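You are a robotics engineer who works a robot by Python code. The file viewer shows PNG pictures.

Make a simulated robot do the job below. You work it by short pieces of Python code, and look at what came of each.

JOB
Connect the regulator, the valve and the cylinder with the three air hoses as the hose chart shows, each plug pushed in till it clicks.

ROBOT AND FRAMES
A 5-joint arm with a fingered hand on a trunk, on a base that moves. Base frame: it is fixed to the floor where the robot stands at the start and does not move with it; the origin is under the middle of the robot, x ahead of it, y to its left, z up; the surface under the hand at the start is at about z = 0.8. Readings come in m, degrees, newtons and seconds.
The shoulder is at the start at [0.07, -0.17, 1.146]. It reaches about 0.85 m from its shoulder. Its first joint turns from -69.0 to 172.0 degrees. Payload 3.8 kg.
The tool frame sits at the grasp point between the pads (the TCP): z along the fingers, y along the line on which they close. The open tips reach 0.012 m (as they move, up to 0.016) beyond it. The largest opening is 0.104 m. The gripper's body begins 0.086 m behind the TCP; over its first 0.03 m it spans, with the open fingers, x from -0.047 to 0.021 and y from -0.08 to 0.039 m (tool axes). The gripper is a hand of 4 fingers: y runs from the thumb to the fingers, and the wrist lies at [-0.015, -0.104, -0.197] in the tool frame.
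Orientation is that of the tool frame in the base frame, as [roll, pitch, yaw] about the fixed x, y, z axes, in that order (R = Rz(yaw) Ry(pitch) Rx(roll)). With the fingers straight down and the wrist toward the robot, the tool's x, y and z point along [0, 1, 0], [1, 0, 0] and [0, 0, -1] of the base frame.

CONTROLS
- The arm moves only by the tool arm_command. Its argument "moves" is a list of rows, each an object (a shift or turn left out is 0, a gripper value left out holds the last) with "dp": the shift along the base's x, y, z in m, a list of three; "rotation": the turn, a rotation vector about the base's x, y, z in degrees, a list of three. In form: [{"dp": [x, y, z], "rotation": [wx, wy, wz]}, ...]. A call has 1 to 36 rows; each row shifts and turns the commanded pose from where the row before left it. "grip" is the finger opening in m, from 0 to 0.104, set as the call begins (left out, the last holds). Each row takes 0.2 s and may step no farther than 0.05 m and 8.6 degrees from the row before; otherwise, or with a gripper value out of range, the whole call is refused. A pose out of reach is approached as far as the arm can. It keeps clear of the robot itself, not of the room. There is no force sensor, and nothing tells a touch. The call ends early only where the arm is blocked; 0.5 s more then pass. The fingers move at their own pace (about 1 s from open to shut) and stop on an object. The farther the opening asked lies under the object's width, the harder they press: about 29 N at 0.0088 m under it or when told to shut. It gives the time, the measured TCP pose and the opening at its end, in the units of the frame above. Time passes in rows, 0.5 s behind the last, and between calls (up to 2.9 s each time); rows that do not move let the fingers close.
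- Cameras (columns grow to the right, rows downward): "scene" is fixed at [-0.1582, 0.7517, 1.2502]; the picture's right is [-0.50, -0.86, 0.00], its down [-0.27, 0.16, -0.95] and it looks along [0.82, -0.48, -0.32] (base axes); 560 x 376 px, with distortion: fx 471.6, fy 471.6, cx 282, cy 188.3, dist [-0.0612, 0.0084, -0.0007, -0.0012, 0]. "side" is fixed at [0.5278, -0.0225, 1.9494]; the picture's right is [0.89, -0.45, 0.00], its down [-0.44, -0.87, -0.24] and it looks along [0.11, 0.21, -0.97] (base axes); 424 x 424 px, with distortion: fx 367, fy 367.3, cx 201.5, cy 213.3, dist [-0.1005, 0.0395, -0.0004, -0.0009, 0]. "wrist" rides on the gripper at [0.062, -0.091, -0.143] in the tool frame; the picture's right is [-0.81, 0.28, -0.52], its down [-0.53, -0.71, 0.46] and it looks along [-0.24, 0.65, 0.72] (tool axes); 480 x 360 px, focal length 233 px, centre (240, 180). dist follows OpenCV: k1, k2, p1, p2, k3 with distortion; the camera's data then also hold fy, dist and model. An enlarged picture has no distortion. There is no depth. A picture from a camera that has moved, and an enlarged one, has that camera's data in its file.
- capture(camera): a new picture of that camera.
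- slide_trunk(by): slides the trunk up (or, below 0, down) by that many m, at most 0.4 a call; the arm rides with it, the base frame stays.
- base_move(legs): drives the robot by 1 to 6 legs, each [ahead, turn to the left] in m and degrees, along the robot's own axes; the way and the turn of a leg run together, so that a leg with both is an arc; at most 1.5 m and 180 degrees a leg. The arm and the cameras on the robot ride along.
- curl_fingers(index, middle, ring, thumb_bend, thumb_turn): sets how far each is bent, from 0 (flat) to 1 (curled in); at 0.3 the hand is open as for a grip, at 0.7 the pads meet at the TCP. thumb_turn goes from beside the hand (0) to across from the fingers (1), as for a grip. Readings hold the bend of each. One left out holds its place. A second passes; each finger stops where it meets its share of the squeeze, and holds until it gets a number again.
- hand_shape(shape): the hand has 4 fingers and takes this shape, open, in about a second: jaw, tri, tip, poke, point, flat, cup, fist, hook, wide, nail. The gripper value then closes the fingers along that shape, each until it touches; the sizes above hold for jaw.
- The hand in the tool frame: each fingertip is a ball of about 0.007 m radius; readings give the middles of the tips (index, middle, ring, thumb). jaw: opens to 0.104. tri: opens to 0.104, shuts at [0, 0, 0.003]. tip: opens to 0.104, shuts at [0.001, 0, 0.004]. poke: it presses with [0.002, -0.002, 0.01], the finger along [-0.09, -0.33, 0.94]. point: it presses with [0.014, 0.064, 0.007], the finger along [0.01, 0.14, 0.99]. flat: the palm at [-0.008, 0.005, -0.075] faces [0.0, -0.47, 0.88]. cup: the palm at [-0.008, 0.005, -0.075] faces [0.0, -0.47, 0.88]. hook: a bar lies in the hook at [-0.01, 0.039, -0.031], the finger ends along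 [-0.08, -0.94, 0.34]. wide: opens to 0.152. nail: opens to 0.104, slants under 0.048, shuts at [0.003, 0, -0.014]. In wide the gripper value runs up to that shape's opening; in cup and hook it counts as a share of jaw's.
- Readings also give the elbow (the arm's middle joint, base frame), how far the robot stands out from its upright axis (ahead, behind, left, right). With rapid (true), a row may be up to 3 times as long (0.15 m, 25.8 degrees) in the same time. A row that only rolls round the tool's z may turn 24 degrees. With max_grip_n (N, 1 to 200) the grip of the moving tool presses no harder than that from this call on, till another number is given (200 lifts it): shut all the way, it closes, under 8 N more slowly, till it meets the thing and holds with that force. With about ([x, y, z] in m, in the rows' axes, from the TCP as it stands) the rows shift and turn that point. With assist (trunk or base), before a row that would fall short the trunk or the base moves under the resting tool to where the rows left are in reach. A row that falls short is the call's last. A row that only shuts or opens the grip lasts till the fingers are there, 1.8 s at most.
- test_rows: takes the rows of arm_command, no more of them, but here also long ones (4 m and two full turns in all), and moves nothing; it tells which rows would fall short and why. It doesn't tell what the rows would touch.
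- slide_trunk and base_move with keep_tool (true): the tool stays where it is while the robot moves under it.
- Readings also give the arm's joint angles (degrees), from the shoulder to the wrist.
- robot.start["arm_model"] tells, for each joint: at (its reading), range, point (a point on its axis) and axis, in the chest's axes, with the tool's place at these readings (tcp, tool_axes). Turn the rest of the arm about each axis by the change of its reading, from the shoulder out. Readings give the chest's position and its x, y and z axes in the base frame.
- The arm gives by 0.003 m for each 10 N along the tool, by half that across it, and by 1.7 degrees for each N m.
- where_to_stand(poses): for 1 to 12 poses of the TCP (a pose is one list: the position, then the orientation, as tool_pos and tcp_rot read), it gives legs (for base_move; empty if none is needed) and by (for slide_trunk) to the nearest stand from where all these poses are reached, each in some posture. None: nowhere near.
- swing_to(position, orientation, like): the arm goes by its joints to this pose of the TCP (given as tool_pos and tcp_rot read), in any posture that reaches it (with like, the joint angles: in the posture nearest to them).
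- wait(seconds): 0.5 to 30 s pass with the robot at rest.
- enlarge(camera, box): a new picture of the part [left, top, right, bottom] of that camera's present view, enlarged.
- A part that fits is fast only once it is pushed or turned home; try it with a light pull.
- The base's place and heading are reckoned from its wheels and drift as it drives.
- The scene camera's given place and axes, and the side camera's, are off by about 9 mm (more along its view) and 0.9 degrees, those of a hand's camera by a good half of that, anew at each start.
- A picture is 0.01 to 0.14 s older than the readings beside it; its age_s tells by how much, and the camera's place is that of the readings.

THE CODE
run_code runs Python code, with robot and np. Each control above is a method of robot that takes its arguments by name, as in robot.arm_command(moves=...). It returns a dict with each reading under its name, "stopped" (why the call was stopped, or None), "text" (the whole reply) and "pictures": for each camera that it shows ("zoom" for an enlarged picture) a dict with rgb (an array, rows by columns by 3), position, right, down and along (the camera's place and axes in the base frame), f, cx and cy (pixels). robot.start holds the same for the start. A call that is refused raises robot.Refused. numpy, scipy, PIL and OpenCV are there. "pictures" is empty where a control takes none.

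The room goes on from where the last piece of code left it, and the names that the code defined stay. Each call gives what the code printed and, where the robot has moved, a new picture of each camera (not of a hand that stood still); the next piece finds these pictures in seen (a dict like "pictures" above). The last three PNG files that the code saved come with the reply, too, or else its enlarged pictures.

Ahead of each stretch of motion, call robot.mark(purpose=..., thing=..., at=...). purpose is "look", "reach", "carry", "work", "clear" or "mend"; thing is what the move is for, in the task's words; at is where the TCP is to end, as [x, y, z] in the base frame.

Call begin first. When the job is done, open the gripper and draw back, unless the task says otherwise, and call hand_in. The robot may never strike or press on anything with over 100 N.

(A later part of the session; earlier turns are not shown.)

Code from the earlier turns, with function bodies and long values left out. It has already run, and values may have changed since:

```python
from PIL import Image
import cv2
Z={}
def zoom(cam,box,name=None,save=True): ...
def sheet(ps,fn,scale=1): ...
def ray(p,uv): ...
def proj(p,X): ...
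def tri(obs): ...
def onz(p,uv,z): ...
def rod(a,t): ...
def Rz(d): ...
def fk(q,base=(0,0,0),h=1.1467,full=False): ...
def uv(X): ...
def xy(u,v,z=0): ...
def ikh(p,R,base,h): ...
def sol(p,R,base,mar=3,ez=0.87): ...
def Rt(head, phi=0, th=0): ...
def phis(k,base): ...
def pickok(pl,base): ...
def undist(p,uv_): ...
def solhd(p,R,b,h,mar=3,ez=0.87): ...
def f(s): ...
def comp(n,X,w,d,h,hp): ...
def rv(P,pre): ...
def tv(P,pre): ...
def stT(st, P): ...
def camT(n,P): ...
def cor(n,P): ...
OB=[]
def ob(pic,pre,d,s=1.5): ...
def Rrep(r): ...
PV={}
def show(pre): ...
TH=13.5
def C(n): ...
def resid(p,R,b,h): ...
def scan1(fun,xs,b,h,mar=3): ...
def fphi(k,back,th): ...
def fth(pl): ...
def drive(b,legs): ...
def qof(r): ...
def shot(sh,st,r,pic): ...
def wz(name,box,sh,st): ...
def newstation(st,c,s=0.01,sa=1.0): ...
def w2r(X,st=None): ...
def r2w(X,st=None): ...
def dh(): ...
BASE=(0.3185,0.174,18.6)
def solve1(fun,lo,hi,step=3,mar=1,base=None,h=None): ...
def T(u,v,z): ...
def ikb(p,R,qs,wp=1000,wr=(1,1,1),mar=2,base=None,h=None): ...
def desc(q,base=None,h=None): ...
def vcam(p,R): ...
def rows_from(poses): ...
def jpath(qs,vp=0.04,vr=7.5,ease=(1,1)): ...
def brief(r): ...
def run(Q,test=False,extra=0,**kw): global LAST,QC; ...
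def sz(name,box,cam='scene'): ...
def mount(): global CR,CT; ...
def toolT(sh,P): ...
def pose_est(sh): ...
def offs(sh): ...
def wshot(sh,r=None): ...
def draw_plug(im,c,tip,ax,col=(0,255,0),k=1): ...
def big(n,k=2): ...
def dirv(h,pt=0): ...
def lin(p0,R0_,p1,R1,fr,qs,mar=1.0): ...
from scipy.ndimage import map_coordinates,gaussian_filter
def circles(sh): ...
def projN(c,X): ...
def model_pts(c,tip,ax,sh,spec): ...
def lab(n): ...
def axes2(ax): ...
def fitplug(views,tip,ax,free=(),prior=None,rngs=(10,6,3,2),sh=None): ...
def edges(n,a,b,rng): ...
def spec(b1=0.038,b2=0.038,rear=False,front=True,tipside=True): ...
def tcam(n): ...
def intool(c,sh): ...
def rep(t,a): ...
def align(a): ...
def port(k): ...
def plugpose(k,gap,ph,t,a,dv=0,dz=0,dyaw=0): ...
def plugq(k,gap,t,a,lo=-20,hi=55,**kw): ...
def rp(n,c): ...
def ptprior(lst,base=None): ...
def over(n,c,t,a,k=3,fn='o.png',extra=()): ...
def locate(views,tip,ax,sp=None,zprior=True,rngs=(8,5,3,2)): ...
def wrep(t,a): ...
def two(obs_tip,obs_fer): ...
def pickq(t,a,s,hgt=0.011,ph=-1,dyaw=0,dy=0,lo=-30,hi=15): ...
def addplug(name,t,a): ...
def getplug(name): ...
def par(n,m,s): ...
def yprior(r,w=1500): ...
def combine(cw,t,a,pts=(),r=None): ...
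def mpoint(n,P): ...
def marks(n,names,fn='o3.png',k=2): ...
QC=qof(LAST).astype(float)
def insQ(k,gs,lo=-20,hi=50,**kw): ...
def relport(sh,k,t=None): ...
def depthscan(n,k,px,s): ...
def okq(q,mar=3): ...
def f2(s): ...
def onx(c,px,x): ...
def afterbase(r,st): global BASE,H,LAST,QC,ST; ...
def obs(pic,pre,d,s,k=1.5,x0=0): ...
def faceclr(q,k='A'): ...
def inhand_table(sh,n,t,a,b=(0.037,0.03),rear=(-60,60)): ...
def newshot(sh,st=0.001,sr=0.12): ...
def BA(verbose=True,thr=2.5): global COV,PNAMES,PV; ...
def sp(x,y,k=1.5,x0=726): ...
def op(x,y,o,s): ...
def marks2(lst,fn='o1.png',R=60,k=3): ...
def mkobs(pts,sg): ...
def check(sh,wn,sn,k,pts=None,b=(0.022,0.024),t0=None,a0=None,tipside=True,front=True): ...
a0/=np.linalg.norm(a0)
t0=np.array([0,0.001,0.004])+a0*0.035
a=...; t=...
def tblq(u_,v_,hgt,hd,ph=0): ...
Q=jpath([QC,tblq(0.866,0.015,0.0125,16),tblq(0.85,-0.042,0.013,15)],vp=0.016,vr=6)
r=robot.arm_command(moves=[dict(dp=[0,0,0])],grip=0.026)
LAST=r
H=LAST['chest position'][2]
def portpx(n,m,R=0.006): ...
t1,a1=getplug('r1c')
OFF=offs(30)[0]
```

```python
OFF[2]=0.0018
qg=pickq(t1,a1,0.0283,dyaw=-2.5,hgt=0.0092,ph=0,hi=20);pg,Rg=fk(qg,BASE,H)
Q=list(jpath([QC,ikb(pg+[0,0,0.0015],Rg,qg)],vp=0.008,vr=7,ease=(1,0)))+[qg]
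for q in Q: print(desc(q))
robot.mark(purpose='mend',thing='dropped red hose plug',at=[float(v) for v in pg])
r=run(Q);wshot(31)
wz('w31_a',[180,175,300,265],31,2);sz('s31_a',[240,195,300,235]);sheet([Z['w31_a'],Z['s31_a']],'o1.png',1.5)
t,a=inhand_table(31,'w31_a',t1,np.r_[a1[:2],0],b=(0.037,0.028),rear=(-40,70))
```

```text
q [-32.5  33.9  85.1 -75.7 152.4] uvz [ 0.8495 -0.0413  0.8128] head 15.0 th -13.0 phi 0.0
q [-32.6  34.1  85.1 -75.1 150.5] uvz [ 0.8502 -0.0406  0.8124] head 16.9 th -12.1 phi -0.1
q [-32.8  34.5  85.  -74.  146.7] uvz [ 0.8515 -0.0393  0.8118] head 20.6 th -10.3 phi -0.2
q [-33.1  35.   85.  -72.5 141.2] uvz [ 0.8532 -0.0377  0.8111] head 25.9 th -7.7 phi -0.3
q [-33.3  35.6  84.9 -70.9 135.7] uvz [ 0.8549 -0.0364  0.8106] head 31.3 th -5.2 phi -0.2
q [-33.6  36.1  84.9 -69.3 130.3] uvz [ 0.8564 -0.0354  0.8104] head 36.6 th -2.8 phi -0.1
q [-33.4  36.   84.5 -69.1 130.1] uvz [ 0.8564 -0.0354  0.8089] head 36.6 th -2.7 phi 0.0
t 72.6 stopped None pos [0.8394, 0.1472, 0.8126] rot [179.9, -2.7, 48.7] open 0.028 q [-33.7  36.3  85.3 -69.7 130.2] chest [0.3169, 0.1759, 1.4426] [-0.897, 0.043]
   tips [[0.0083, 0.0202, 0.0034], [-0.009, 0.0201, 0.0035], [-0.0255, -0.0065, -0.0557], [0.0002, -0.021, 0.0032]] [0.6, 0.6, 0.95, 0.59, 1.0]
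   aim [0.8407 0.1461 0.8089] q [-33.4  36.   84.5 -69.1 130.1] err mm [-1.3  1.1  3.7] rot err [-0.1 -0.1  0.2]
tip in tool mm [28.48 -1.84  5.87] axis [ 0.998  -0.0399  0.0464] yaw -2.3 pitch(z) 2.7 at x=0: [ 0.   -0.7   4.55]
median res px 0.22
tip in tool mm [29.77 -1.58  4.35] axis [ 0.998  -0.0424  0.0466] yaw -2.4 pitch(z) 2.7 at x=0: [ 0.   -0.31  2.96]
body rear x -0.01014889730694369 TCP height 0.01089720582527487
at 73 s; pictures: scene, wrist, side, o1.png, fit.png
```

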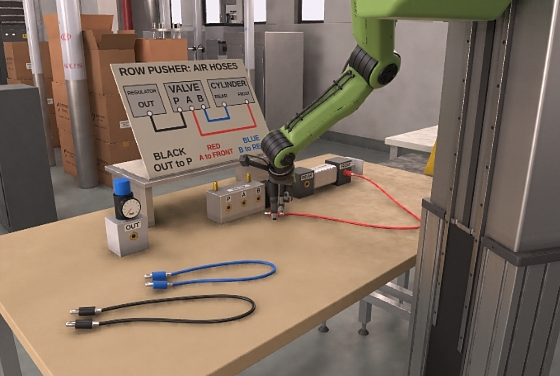

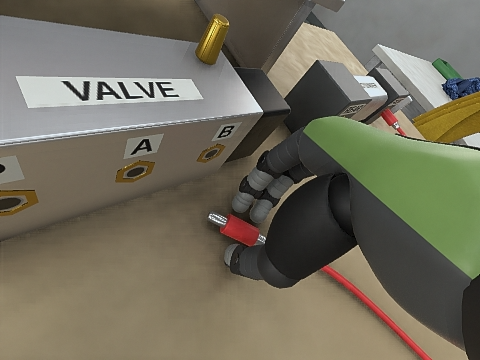

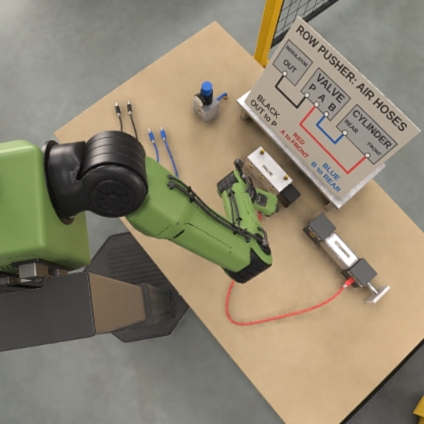

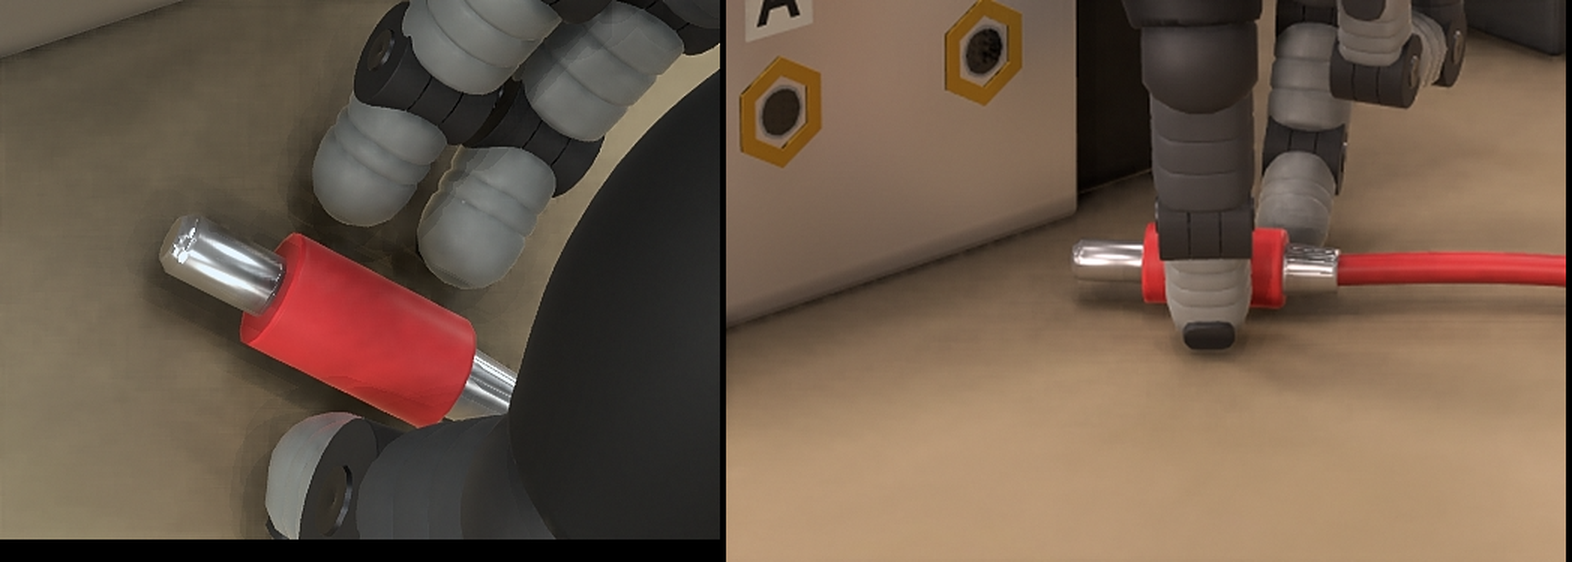

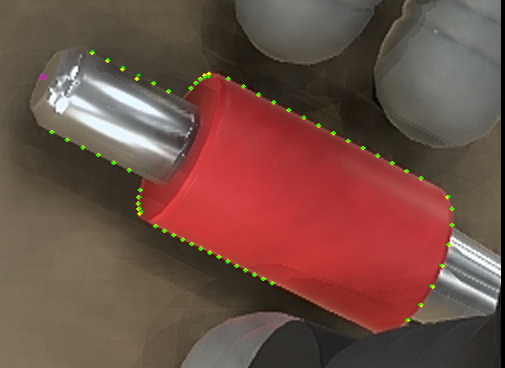

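```python
q=ikb(pg+Rg@np.array([0.0008,0,0]),Rg,QC)
r=run([QC,q],extra=3,grip=0.011,max_grip_n=8);wshot(32)
wz('w32_a',[190,185,280,252.5],32,2);sz('s32_a',[240,195,300,235]);sheet([Z['w32_a'],Z['s32_a']],'o1.png',1.5)
t,a,_=fitplug([('w32_a',tcam('w32_a'),spec(0.02,0.024,rear=(20,70)))],t,a,prior=yprior(LAST));rep(t,a)
```

```text
t 73.9 stopped None pos [0.8404, 0.1475, 0.8122] rot [180.0, -2.8, 48.7] open 0.0149 q [-33.7  36.2  85.4 -69.6 130.2] chest [0.317, 0.176, 1.4425] [-0.897, 0.043]
   tips [[0.0079, 0.012, 0.0028], [-0.0084, 0.0111, 0.0031], [-0.0248, -0.0068, -0.059], [0.0003, -0.0145, 0.0018]] [0.67, 0.67, 0.97, 0.64, 1.0]
   aim [0.8412 0.1467 0.8089] q [-33.3  36.   84.4 -69.1 130. ] err mm [-0.8  0.8  3.3] rot err [ 0.1 -0.   0.2]
median res px 0.21
tip in tool mm [29.28 -0.27  5.64] axis [0.9958 0.0012 0.0921] yaw 0.1 pitch(z) 5.3 at x=0: [ 0.   -0.31  2.93]
at 74 s; pictures: scene, wrist, side, o1.png, fit.png
```

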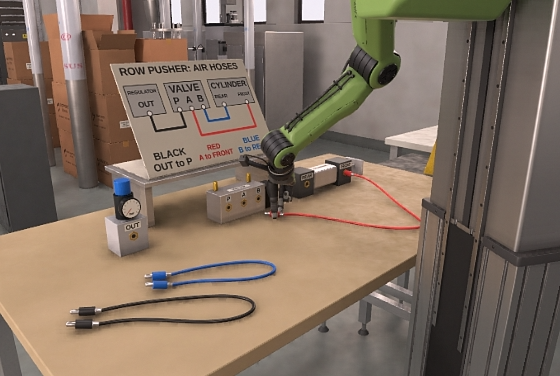

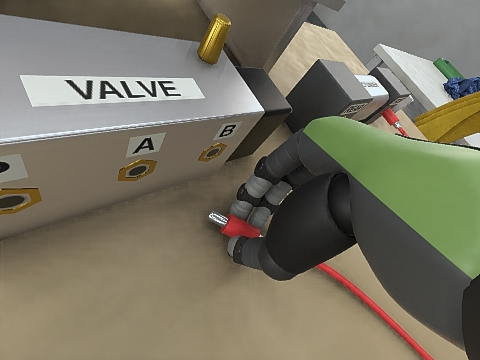

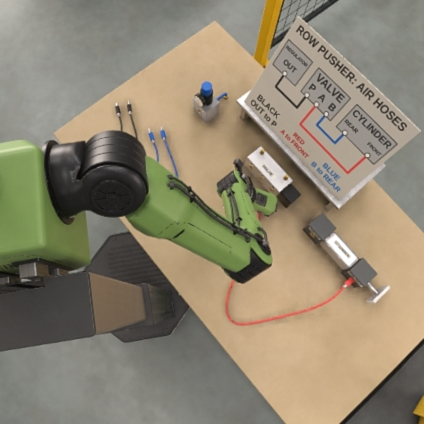

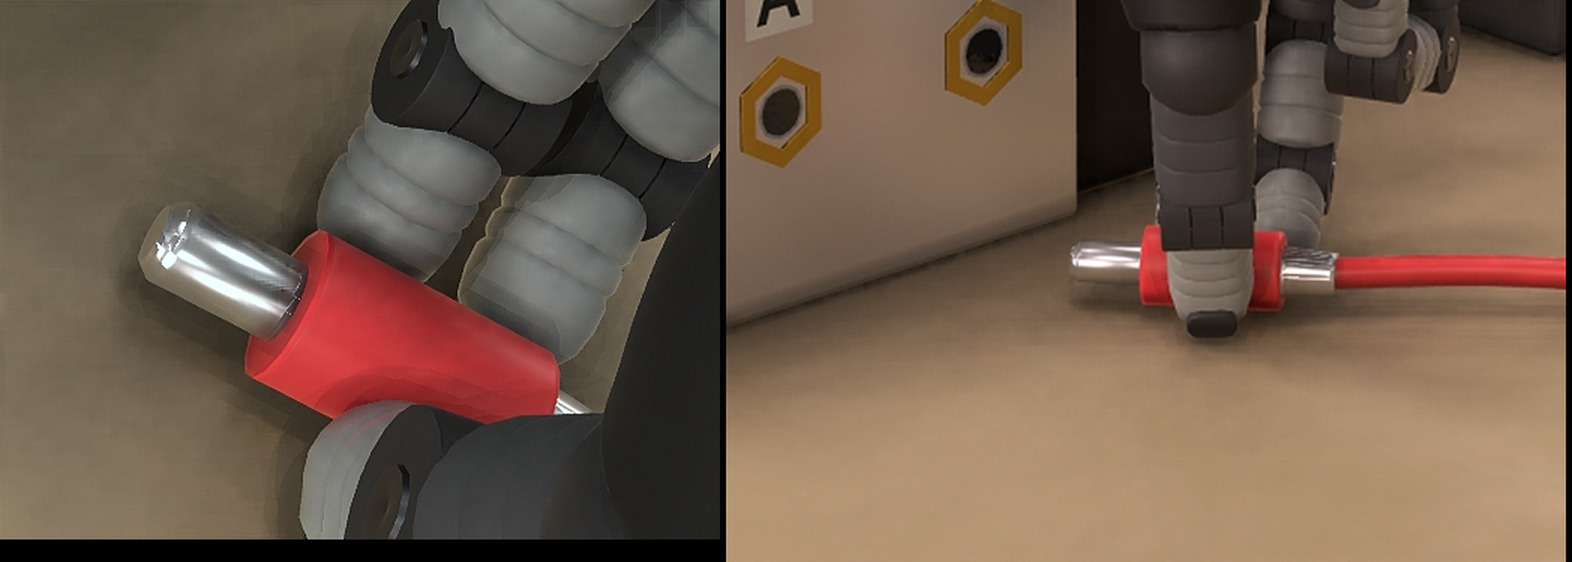

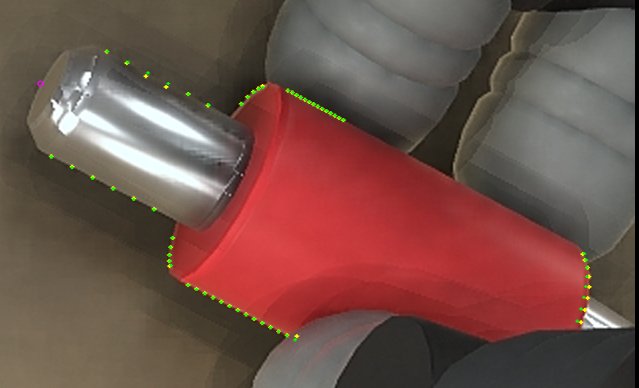

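```python
H=1.4421;OFF=np.array([0.0008,-0.001,0.0026])
TIP=np.array([0.0293,-0.0006,0.0051]);AXP=np.array([0.999,0.0,0.04]);AXP/=np.linalg.norm(AXP)
pc,Rc=fk(QC,BASE,H)
q1=ikb(pc+[0,0,0.014],Rc,QC);q2=plugq('A',0.022,TIP,AXP,lo=-35,dv=-0.012,dyaw=6);q3=plugq('A',0.005,TIP,AXP,lo=-35)
Q=jpath([QC,q1,q2,q3],vp=0.018,vr=6.5)
for q in Q:
    p,R=fk(q,BASE,H);print(desc(q),'tip',uv(r2w(p+OFF+R@TIP)))
robot.mark(purpose='carry',thing='red hose plug to valve port A',at=[float(v) for v in fk(q3,BASE,H)[0]])
r=run(Q);wshot(33)
wz('w33_p',[180,180,280,255],33,2);sz('s33_a',[222,185,267,215]);wz('w33_b',[130,70,250,160],33,2);wz('w33_c',[110,270,230,360],33,2)
t,a=check(33,'w33_p','s33_a','A',b=(0.02,0.022),tipside=False);marks2([('w33_b','val:tfr'),('w33_b','val:tbr'),('w33_c','val:tfl')],'o3.png',R=50)
```

```text
q [-33.3  36.   84.4 -69.1 130. ] uvz [ 0.8571 -0.0349  0.8081] head 36.6 th -2.7 phi -0.0 tip [ 0.881 -0.018  0.807]
q [-34.2  36.6  86.1 -69.8 130.6] uvz [ 0.8572 -0.0342  0.8142] head 37.0 th -3.0 phi -0.2 tip [ 0.881  -0.0171  0.8132]
q [-35.1  37.3  88.1 -72.6 132.2] uvz [ 0.8564 -0.0382  0.8231] head 35.8 th -2.9 phi -1.5 tip [ 0.8807 -0.0217  0.8221]
q [-33.   36.3  87.4 -78.6 134.5] uvz [ 0.8544 -0.0436  0.8264] head 30.3 th -2.2 phi -4.3 tip [ 0.8803 -0.0297  0.825 ]
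q [-29.7  35.   86.2 -84.9 136.5] uvz [ 0.8524 -0.0405  0.8291] head 24.5 th -1.9 phi -6.6 tip [ 0.8797 -0.0295  0.8275]
q [-25.6  33.4  84.6 -91.2 138.4] uvz [ 0.8503 -0.031   0.8321] head 18.5 th -1.7 phi -8.7 tip [ 0.8789 -0.023   0.8304]
q [-20.8  31.8  82.5 -97.2 140.2] uvz [ 0.8497 -0.0152  0.8359] head 12.7 th -1.7 phi -10.3 tip [ 0.879  -0.0102  0.8342]
q [ -16.5   30.7   80.2 -101.2  141.4] uvz [0.8524 0.0017 0.8394] head 8.5 th -1.9 phi -11.1 tip [0.8821 0.0046 0.8379]
q [ -12.7   30.1   77.8 -103.4  142.2] uvz [0.8595 0.0175 0.8422] head 5.6 th -2.4 phi -11.2 tip [0.8895 0.0188 0.8409]
q [  -8.4   29.8   72.7 -104.7  142.7] uvz [0.8689 0.0253 0.8419] head 2.1 th -2.3 phi -12.3 tip [0.8989 0.0247 0.8406]
q [  -6.1   29.6   69.9 -105.   142.9] uvz [0.8739 0.0288 0.8416] head 0.4 th -2.2 phi -12.8 tip [0.904  0.0273 0.8402]
t 76.4 stopped None pos [0.8447, 0.2125, 0.8435] rot [167.2, -2.1, 12.5] open 0.0108 q [  -6.2   29.7   70.6 -105.5  142.6] chest [0.3164, 0.1754, 1.4422] [-0.897, 0.043]
   tips [[0.0096, 0.0104, 0.004], [-0.0083, 0.0133, 0.0042], [-0.0249, -0.0043, -0.0637], [0.0003, -0.0134, 0.0027]] [0.66, 0.66, 1.0, 0.65, 1.0]
   aim [0.8445 0.2125 0.8416] q [  -6.1   29.6   69.9 -105.   142.9] err mm [ 0.2 -0.   1.9] rot err [-0.1  0.1  0.2]
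median res px 0.14
tip in tool mm [29.03 -1.46  6.37] axis [ 0.9976 -0.035   0.06  ] yaw -2.0 pitch(z) 3.4 at x=0: [ 0.   -0.45  4.62]
tip rel. port (in, left, up) mm [-5.5  1.  -1.9] axis yaw 1.9 pitch -1.6
overlay origin 0.0 25.0 scale 2.0833333333333335
overlay origin 185.33333333333334 136.0 scale 2.835538752362949
at 76 s; pictures: scene, wrist, side, o1.png, o2.png, o3.png
```

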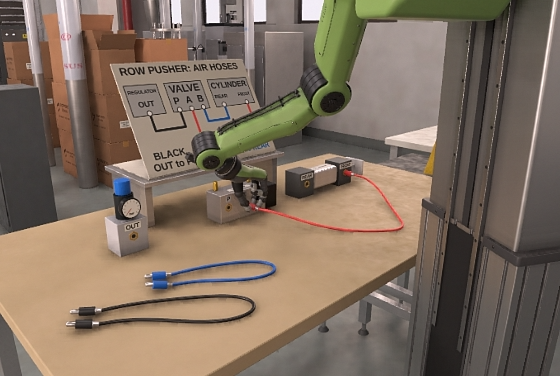

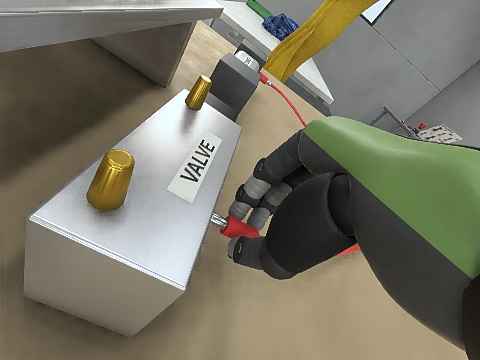

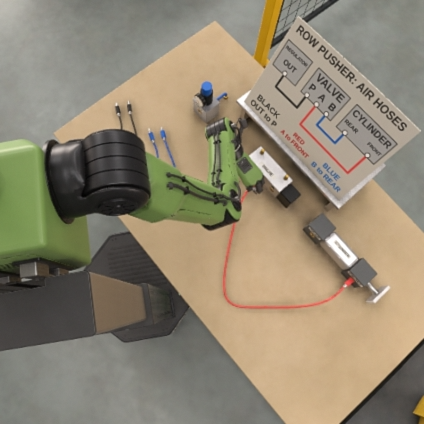

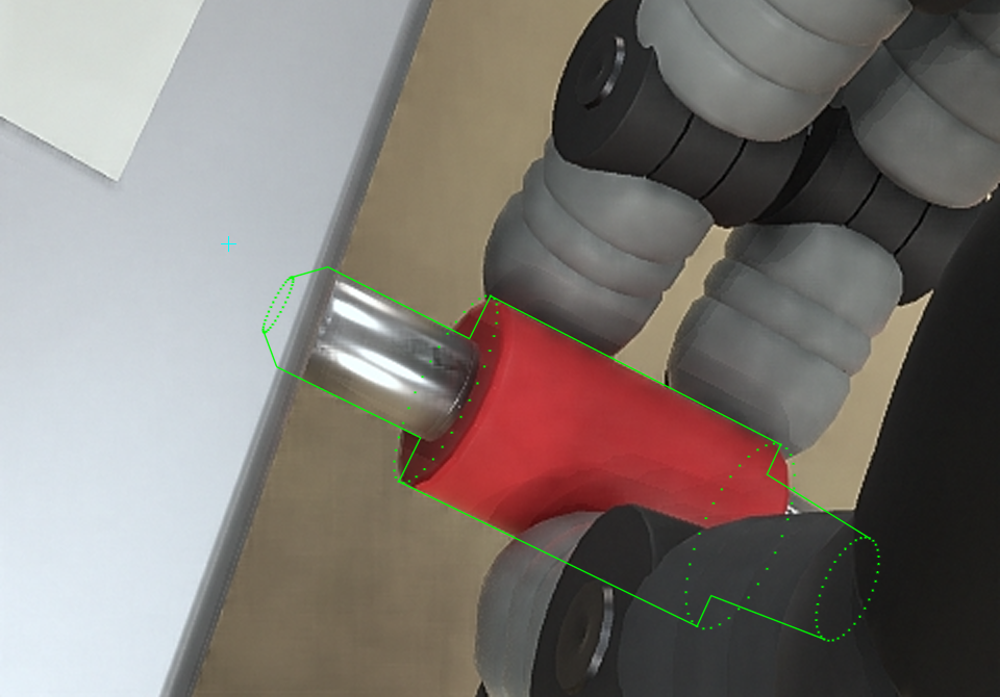

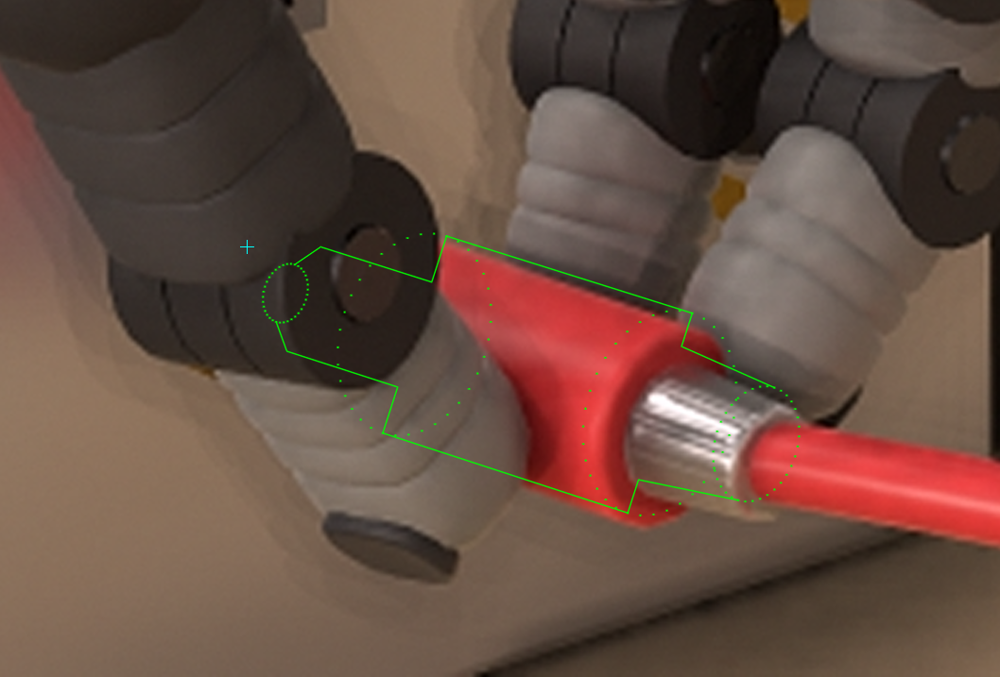

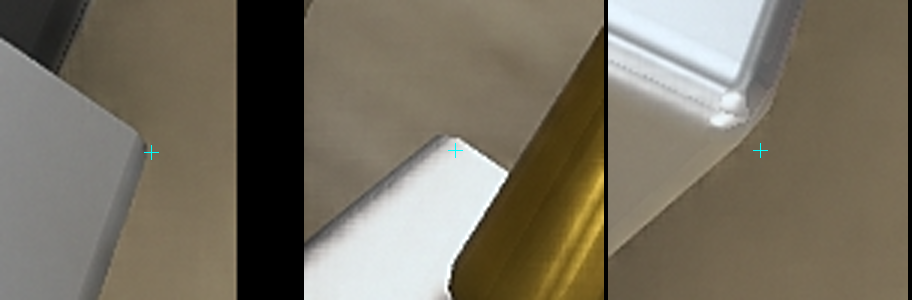

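```python
mkobs([(142,142),(448,136),(752,118)],[2.5,2.5,4]);BA()
o_,s_=(185.33,136),2.8355
t,a=check(33,'w33_p','s33_a','A',b=(0.02,0.022),t0=t,a0=a,tipside=False,pts=[(0.05,op(772,463,o_,s_),2),(0.04,op(671,426,o_,s_),2),(0.014,op(418,339,o_,s_),3)]);print(offs(33))
```

```text
cost 133.9 n 446
median res px 0.2
tip in tool mm [29.06 -1.44  6.33] axis [ 0.9977 -0.0325  0.0601] yaw -1.9 pitch(z) 3.4 at x=0: [ 0.   -0.5   4.58]
res [-0.2  0.4 -0.2  0.3 -0.6 -0.6  0.  -0.3  0.5 -0.2  0.4  0.4  0.7]
tip in tool mm [28.98 -1.67  5.96] axis [ 0.9981 -0.0565  0.0226] yaw -3.2 pitch(z) 1.3 at x=0: [ 0.   -0.03  5.3 ]
tip rel. port (in, left, up) mm [-6.3  1.9 -1.7] axis yaw 3.5 pitch 0.2
overlay origin 0.0 18.5 scale 2.0833333333333335
overlay origin 185.33333333333334 136.0 scale 2.798507462686567
(array([-0.0002, -0.0001,  0.0019]), array([-0.0392,  0.0199,  0.1452]))
at 76 s; pictures: fit.png, o1.png, o2.png
```

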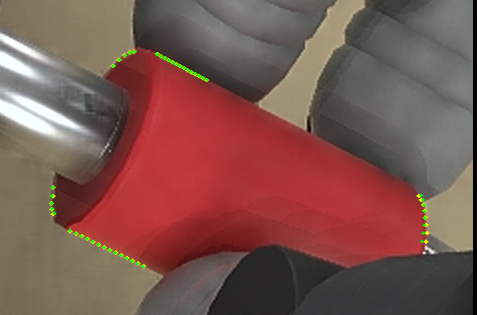

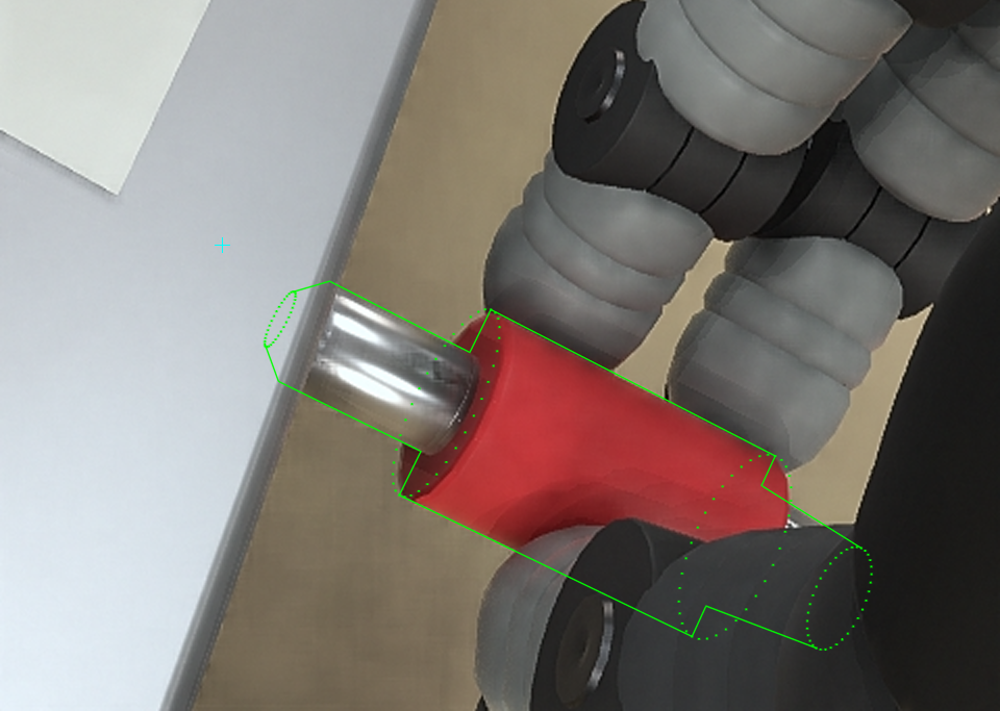

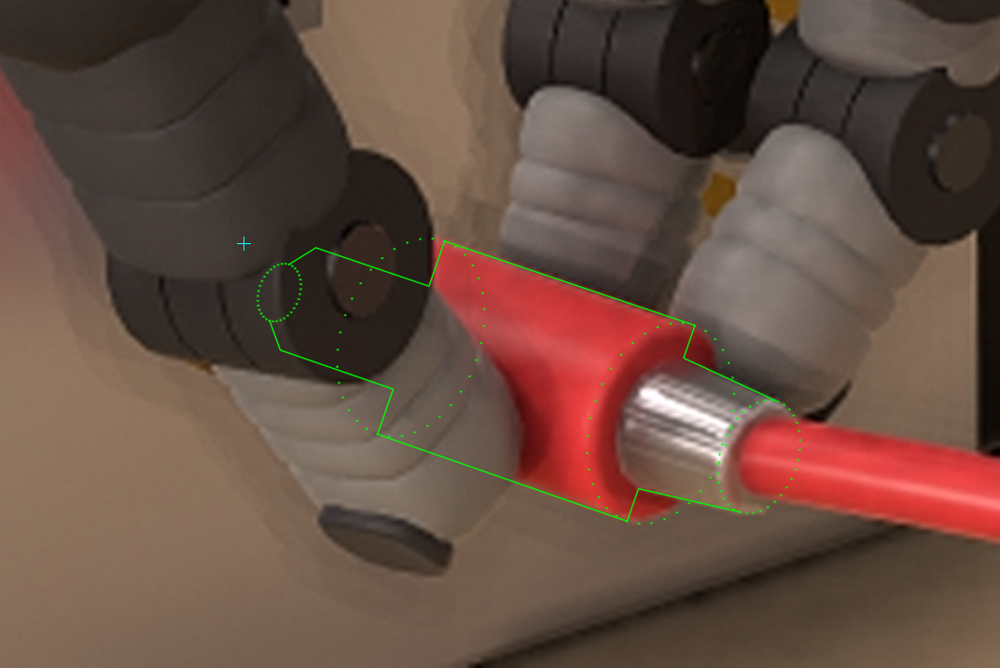

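```python
TIP,AXP=t,a;OFF=offs(33)[0]
Q=insQ('A',(0.004,0.002,0.0003,-0.002,-0.005,-0.0075),lo=-35,dyaw=1.2)
for q in Q: print(desc(q))
robot.mark(purpose='work',thing='red hose plug into A',at=[float(v) for v in plugpose('A',-0.014,-13,TIP,AXP)[0]])
r=run(Q);wshot(34);print(r['chest axes'])
wz('w34_p',[185,185,285,260],34,2);sz('s34_a',[222,185,267,215])
print(relport(34,'A'));X,yw=port('A');axw=dirv(yw)
sheet([Z['w34_p'],Z['s34_a']],'o1.png',1.5);over('s34_a',C('s34_a'),X+axw*0.007,axw,k=2,fn='o2.png')
```

```text
q [  -6.1   29.6   69.9 -105.   142.9] uvz [0.8738 0.0289 0.8416] head 0.4 th -2.2 phi -12.8
q [  -4.2   29.6   67.3 -106.2  143.3] uvz [0.8761 0.028  0.8435] head -1.7 th -2.1 phi -14.1
q [  -3.9   29.7   66.8 -106.   143.2] uvz [0.8781 0.028  0.8435] head -1.7 th -2.1 phi -14.1
q [  -3.7   29.8   66.4 -105.8  143. ] uvz [0.8798 0.028  0.8435] head -1.7 th -2.1 phi -14.1
q [  -3.4   29.9   65.9 -105.6  142.8] uvz [0.8821 0.028  0.8435] head -1.7 th -2.1 phi -14.0
q [  -2.9   30.1   65.2 -105.2  142.5] uvz [0.8851 0.028  0.8435] head -1.7 th -2.1 phi -14.0
q [  -2.6   30.2   64.6 -104.9  142.3] uvz [0.8876 0.028  0.8435] head -1.7 th -2.1 phi -14.0
t 78.1 stopped None pos [0.8577, 0.2142, 0.8446] rot [165.7, -1.9, 10.1] open 0.0087 q [  -2.6   30.3   64.9 -105.4  142.2] chest [0.3165, 0.1756, 1.4422] [-0.897, 0.043]
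   tips [[0.0087, 0.0128, 0.0046], [-0.0086, 0.012, 0.004], [-0.0253, -0.0074, -0.0549], [0.0, -0.0128, 0.0026]] [0.65, 0.66, 0.95, 0.67, 1.0]
   aim [0.8582 0.2145 0.8435] q [  -2.6   30.2   64.6 -104.9  142.3] err mm [-0.5 -0.3  1.1] rot err [-0.3  0.1 -0.1]
[[0.3057, 0.9521, -0.0001], [-0.9521, 0.3057, 0.0002], [0.0002, 0.0, 1.0]]
[ 8.4 -2.3  0.5]
overlay origin 164.5 129.0 scale 3.0303030303030303
at 78 s; pictures: scene, wrist, side, o1.png, o2.png
```

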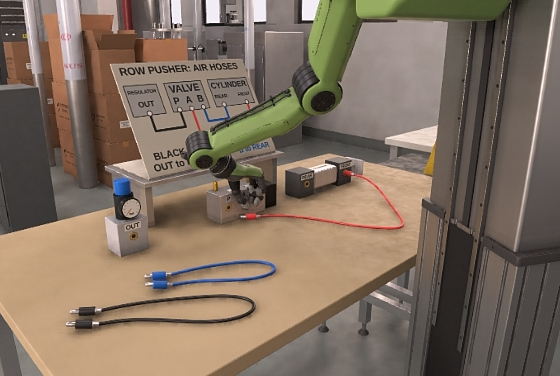

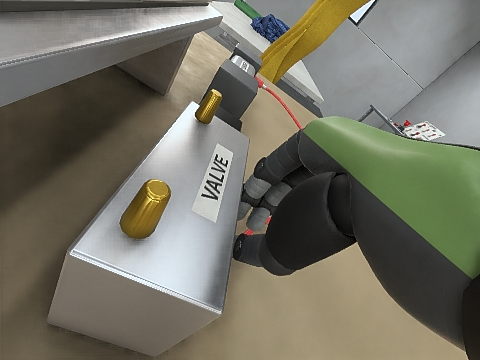

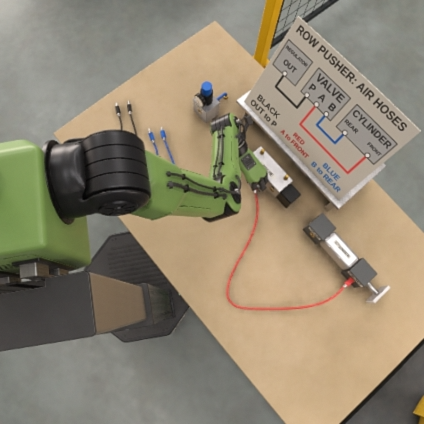

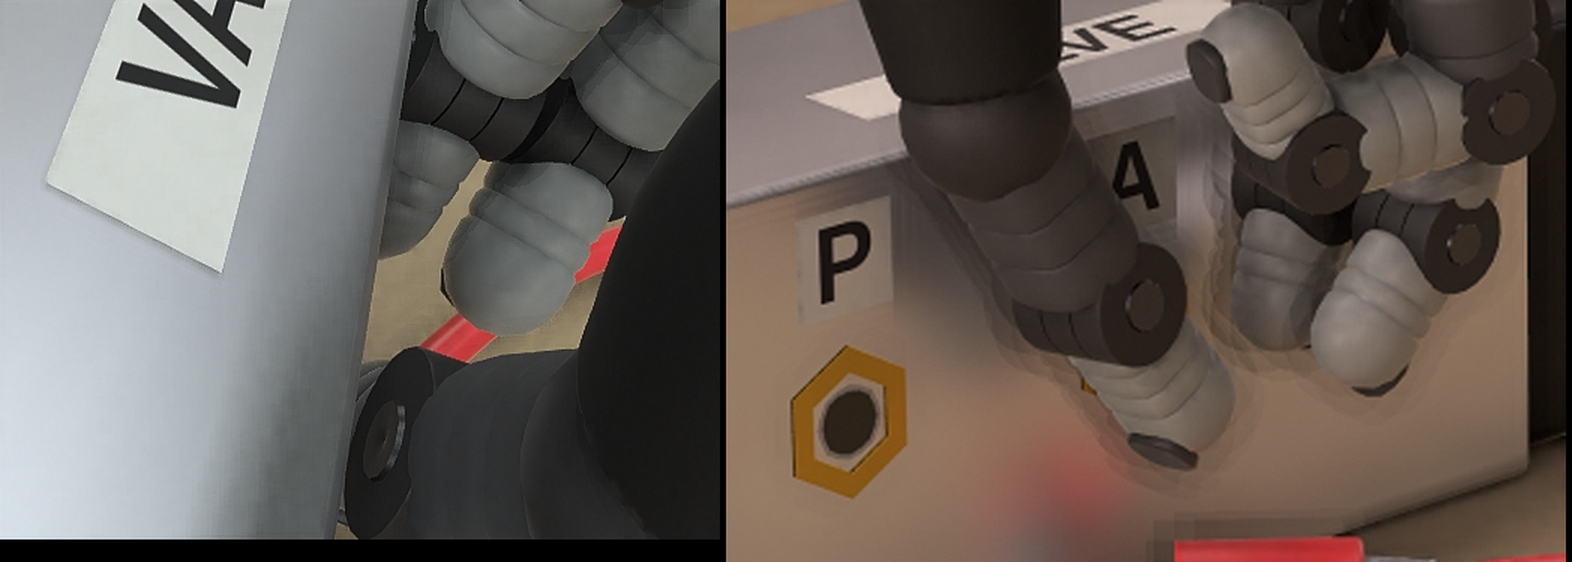

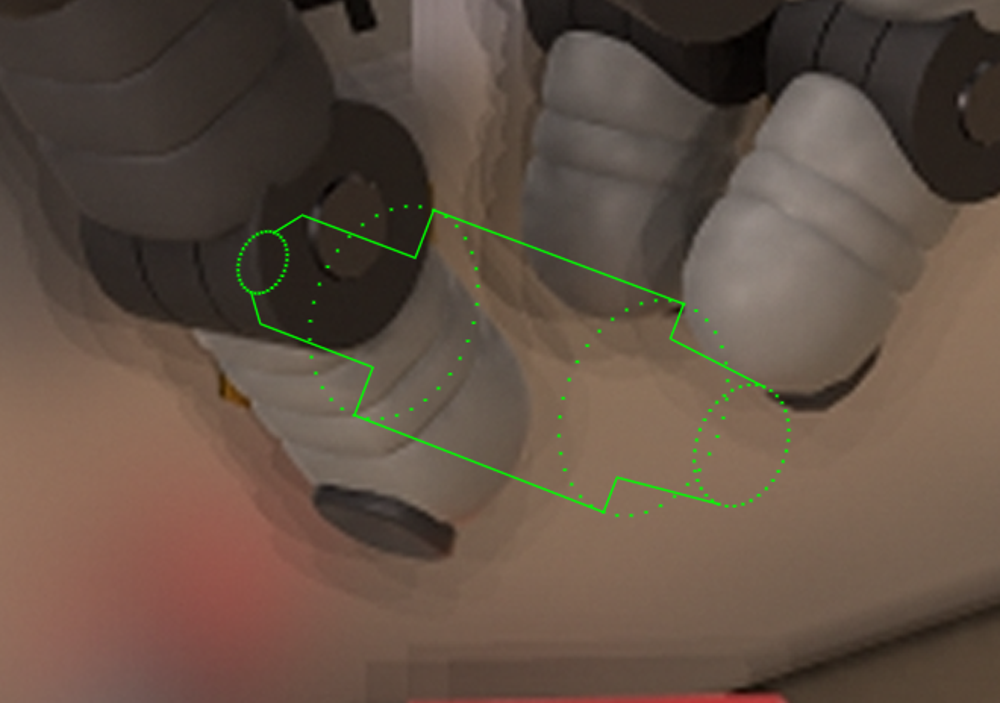

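```python
wz('w34_b',[150,75,270,165],34,2);wz('w34_c',[130,270,250,360],34,2);wz('w34_e',[20,230,140,340],34,2)
marks2([('w34_b','val:tfr'),('w34_b','val:tbr'),('w34_c','val:tfl'),('w34_c','val:bfl'),('w34_e','val:tbl')],'o3.png',R=50)
for sh,n in((33,'s33_a'),(34,'s34_a')):
    im=big(n)
    for f_,r_ in(('i',0.007),('m',0.007),('t',0.008)):
        X_=mpoint(f'tl:{sh}:{f_}',PV);c=C(n);p=proj(c,X_);cv2.circle(im,tuple(((p+.5)*2).astype(int).tolist()),int(2*r_*c['f']/((X_-c['position'])@c['along'])),(0,255,0),1,cv2.LINE_AA)
    for m in('val:P','val:A'): cv2.drawMarker(im,tuple(((proj(c,mpoint(m,PV))+.5)*2).astype(int).tolist()),(0,255,255),cv2.MARKER_CROSS,14,1)
    Image.fromarray(im).save(f'o{sh-32}.png')
```

```text
at 78 s; pictures: o3.png, o1.png, o2.png
```

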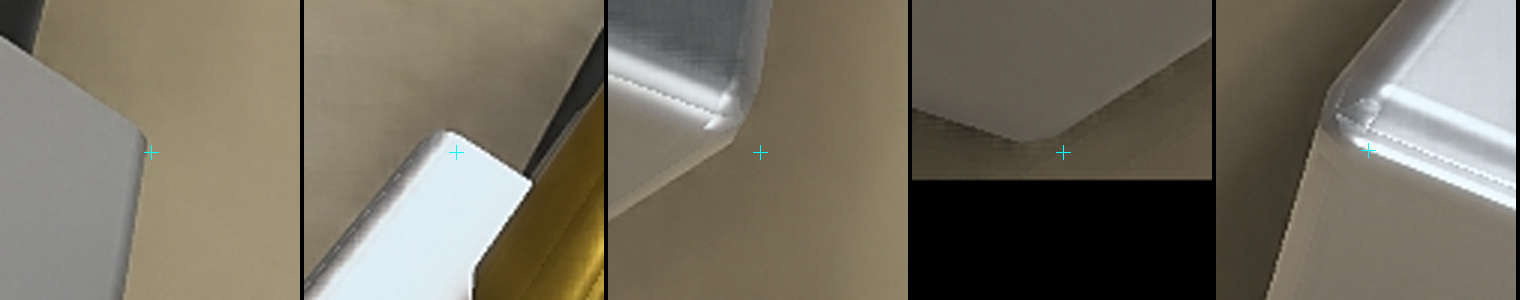

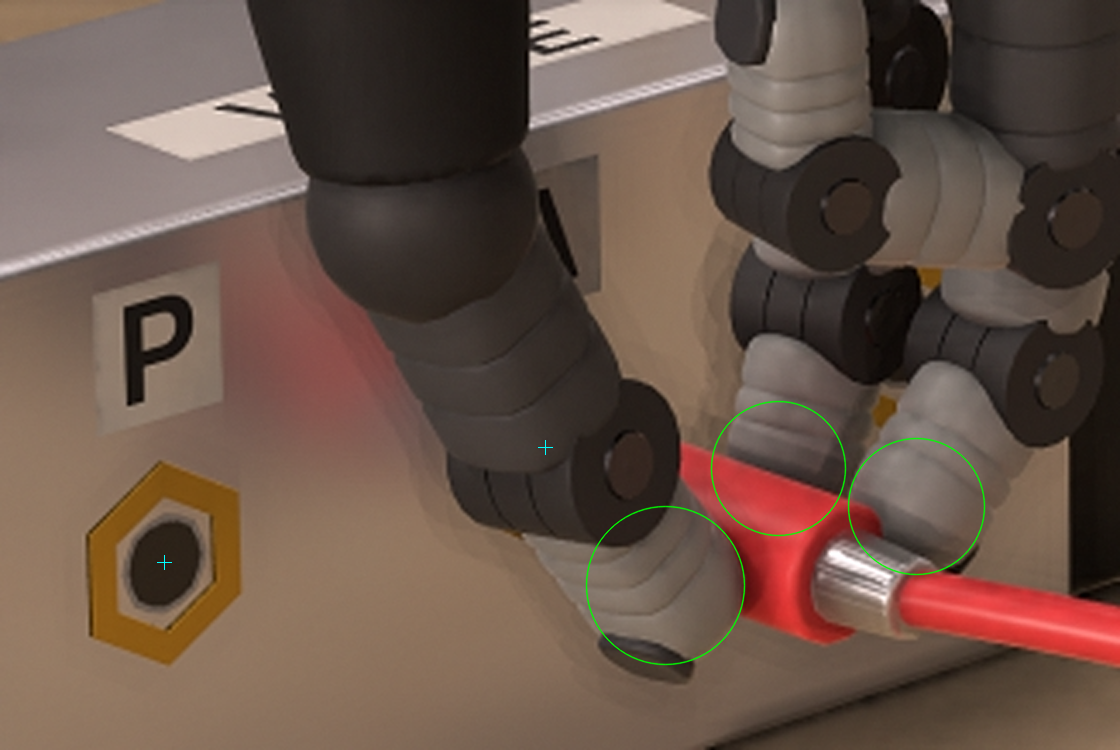

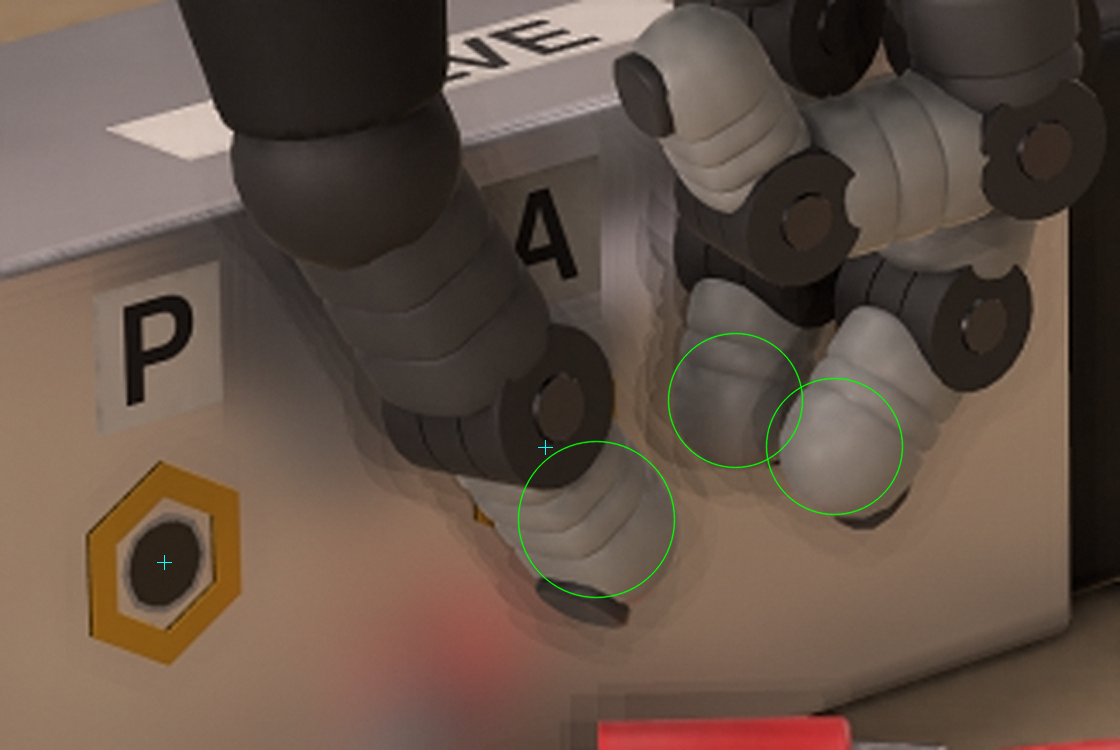

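```python
mkobs([(143,137),(448,131),(738,122),(1035,143),(1335,117)],[2.5,2.5,4,4,4])
obs('s34_a','tl:34:',dict(m=(840,450),i=(738,403),t=(600,519)),2,k=2);obs('s33_a','tl:33:',dict(m=(921,507),t=(669,584)),2,k=2)
BA();show(['wrist','val']);print(relport(33,'A'),relport(34,'A'))
for sh in(25,26,33,34): print(sh,(tv(PV,f'sh{sh}_t')*1000).round(1))
sz('s34_r1',[220,198,280,238]);sz('t34_r1',[228,160,288,220],'side');sheet([Z['s34_r1'],Z['t34_r1']],'o1.png',1.5)
Image.fromarray(big('w30_b',3)[650:1080,0:600]).resize((1200,860),Image.BICUBIC).save('o2.png')
```

```text
cost 139.9 n 466
wrist_t0=-0.0043(0.0004) wrist_r0=-0.0194(0.0917) wrist_t1=-0.0033(0.0004) wrist_r1=0.5922(0.1046) wrist_t2=0.0050(0.0004) wrist_r2=0.2426(0.0994)
val_x=0.8776(0.0015) val_y=0.2390(0.0015) val_yaw=13.3802(0.1838) val_w=0.1486(0.0004) val_d=0.0581(0.0002) val_h=0.0740(0.0003) val_hp=0.0389(0.0003) val_p=0.0501(0.0001) val_o=-0.0002(0.0002)
[-6.4  1.5 -1.7] [ 7.2 -1.9  0.5]
25 [0.4 0.6 0.8]
26 [0 0 0]
33 [-0.5  0.1 -0.3]
34 [-0.9  0.1 -0.1]
at 78 s; pictures: o1.png, o2.png
```

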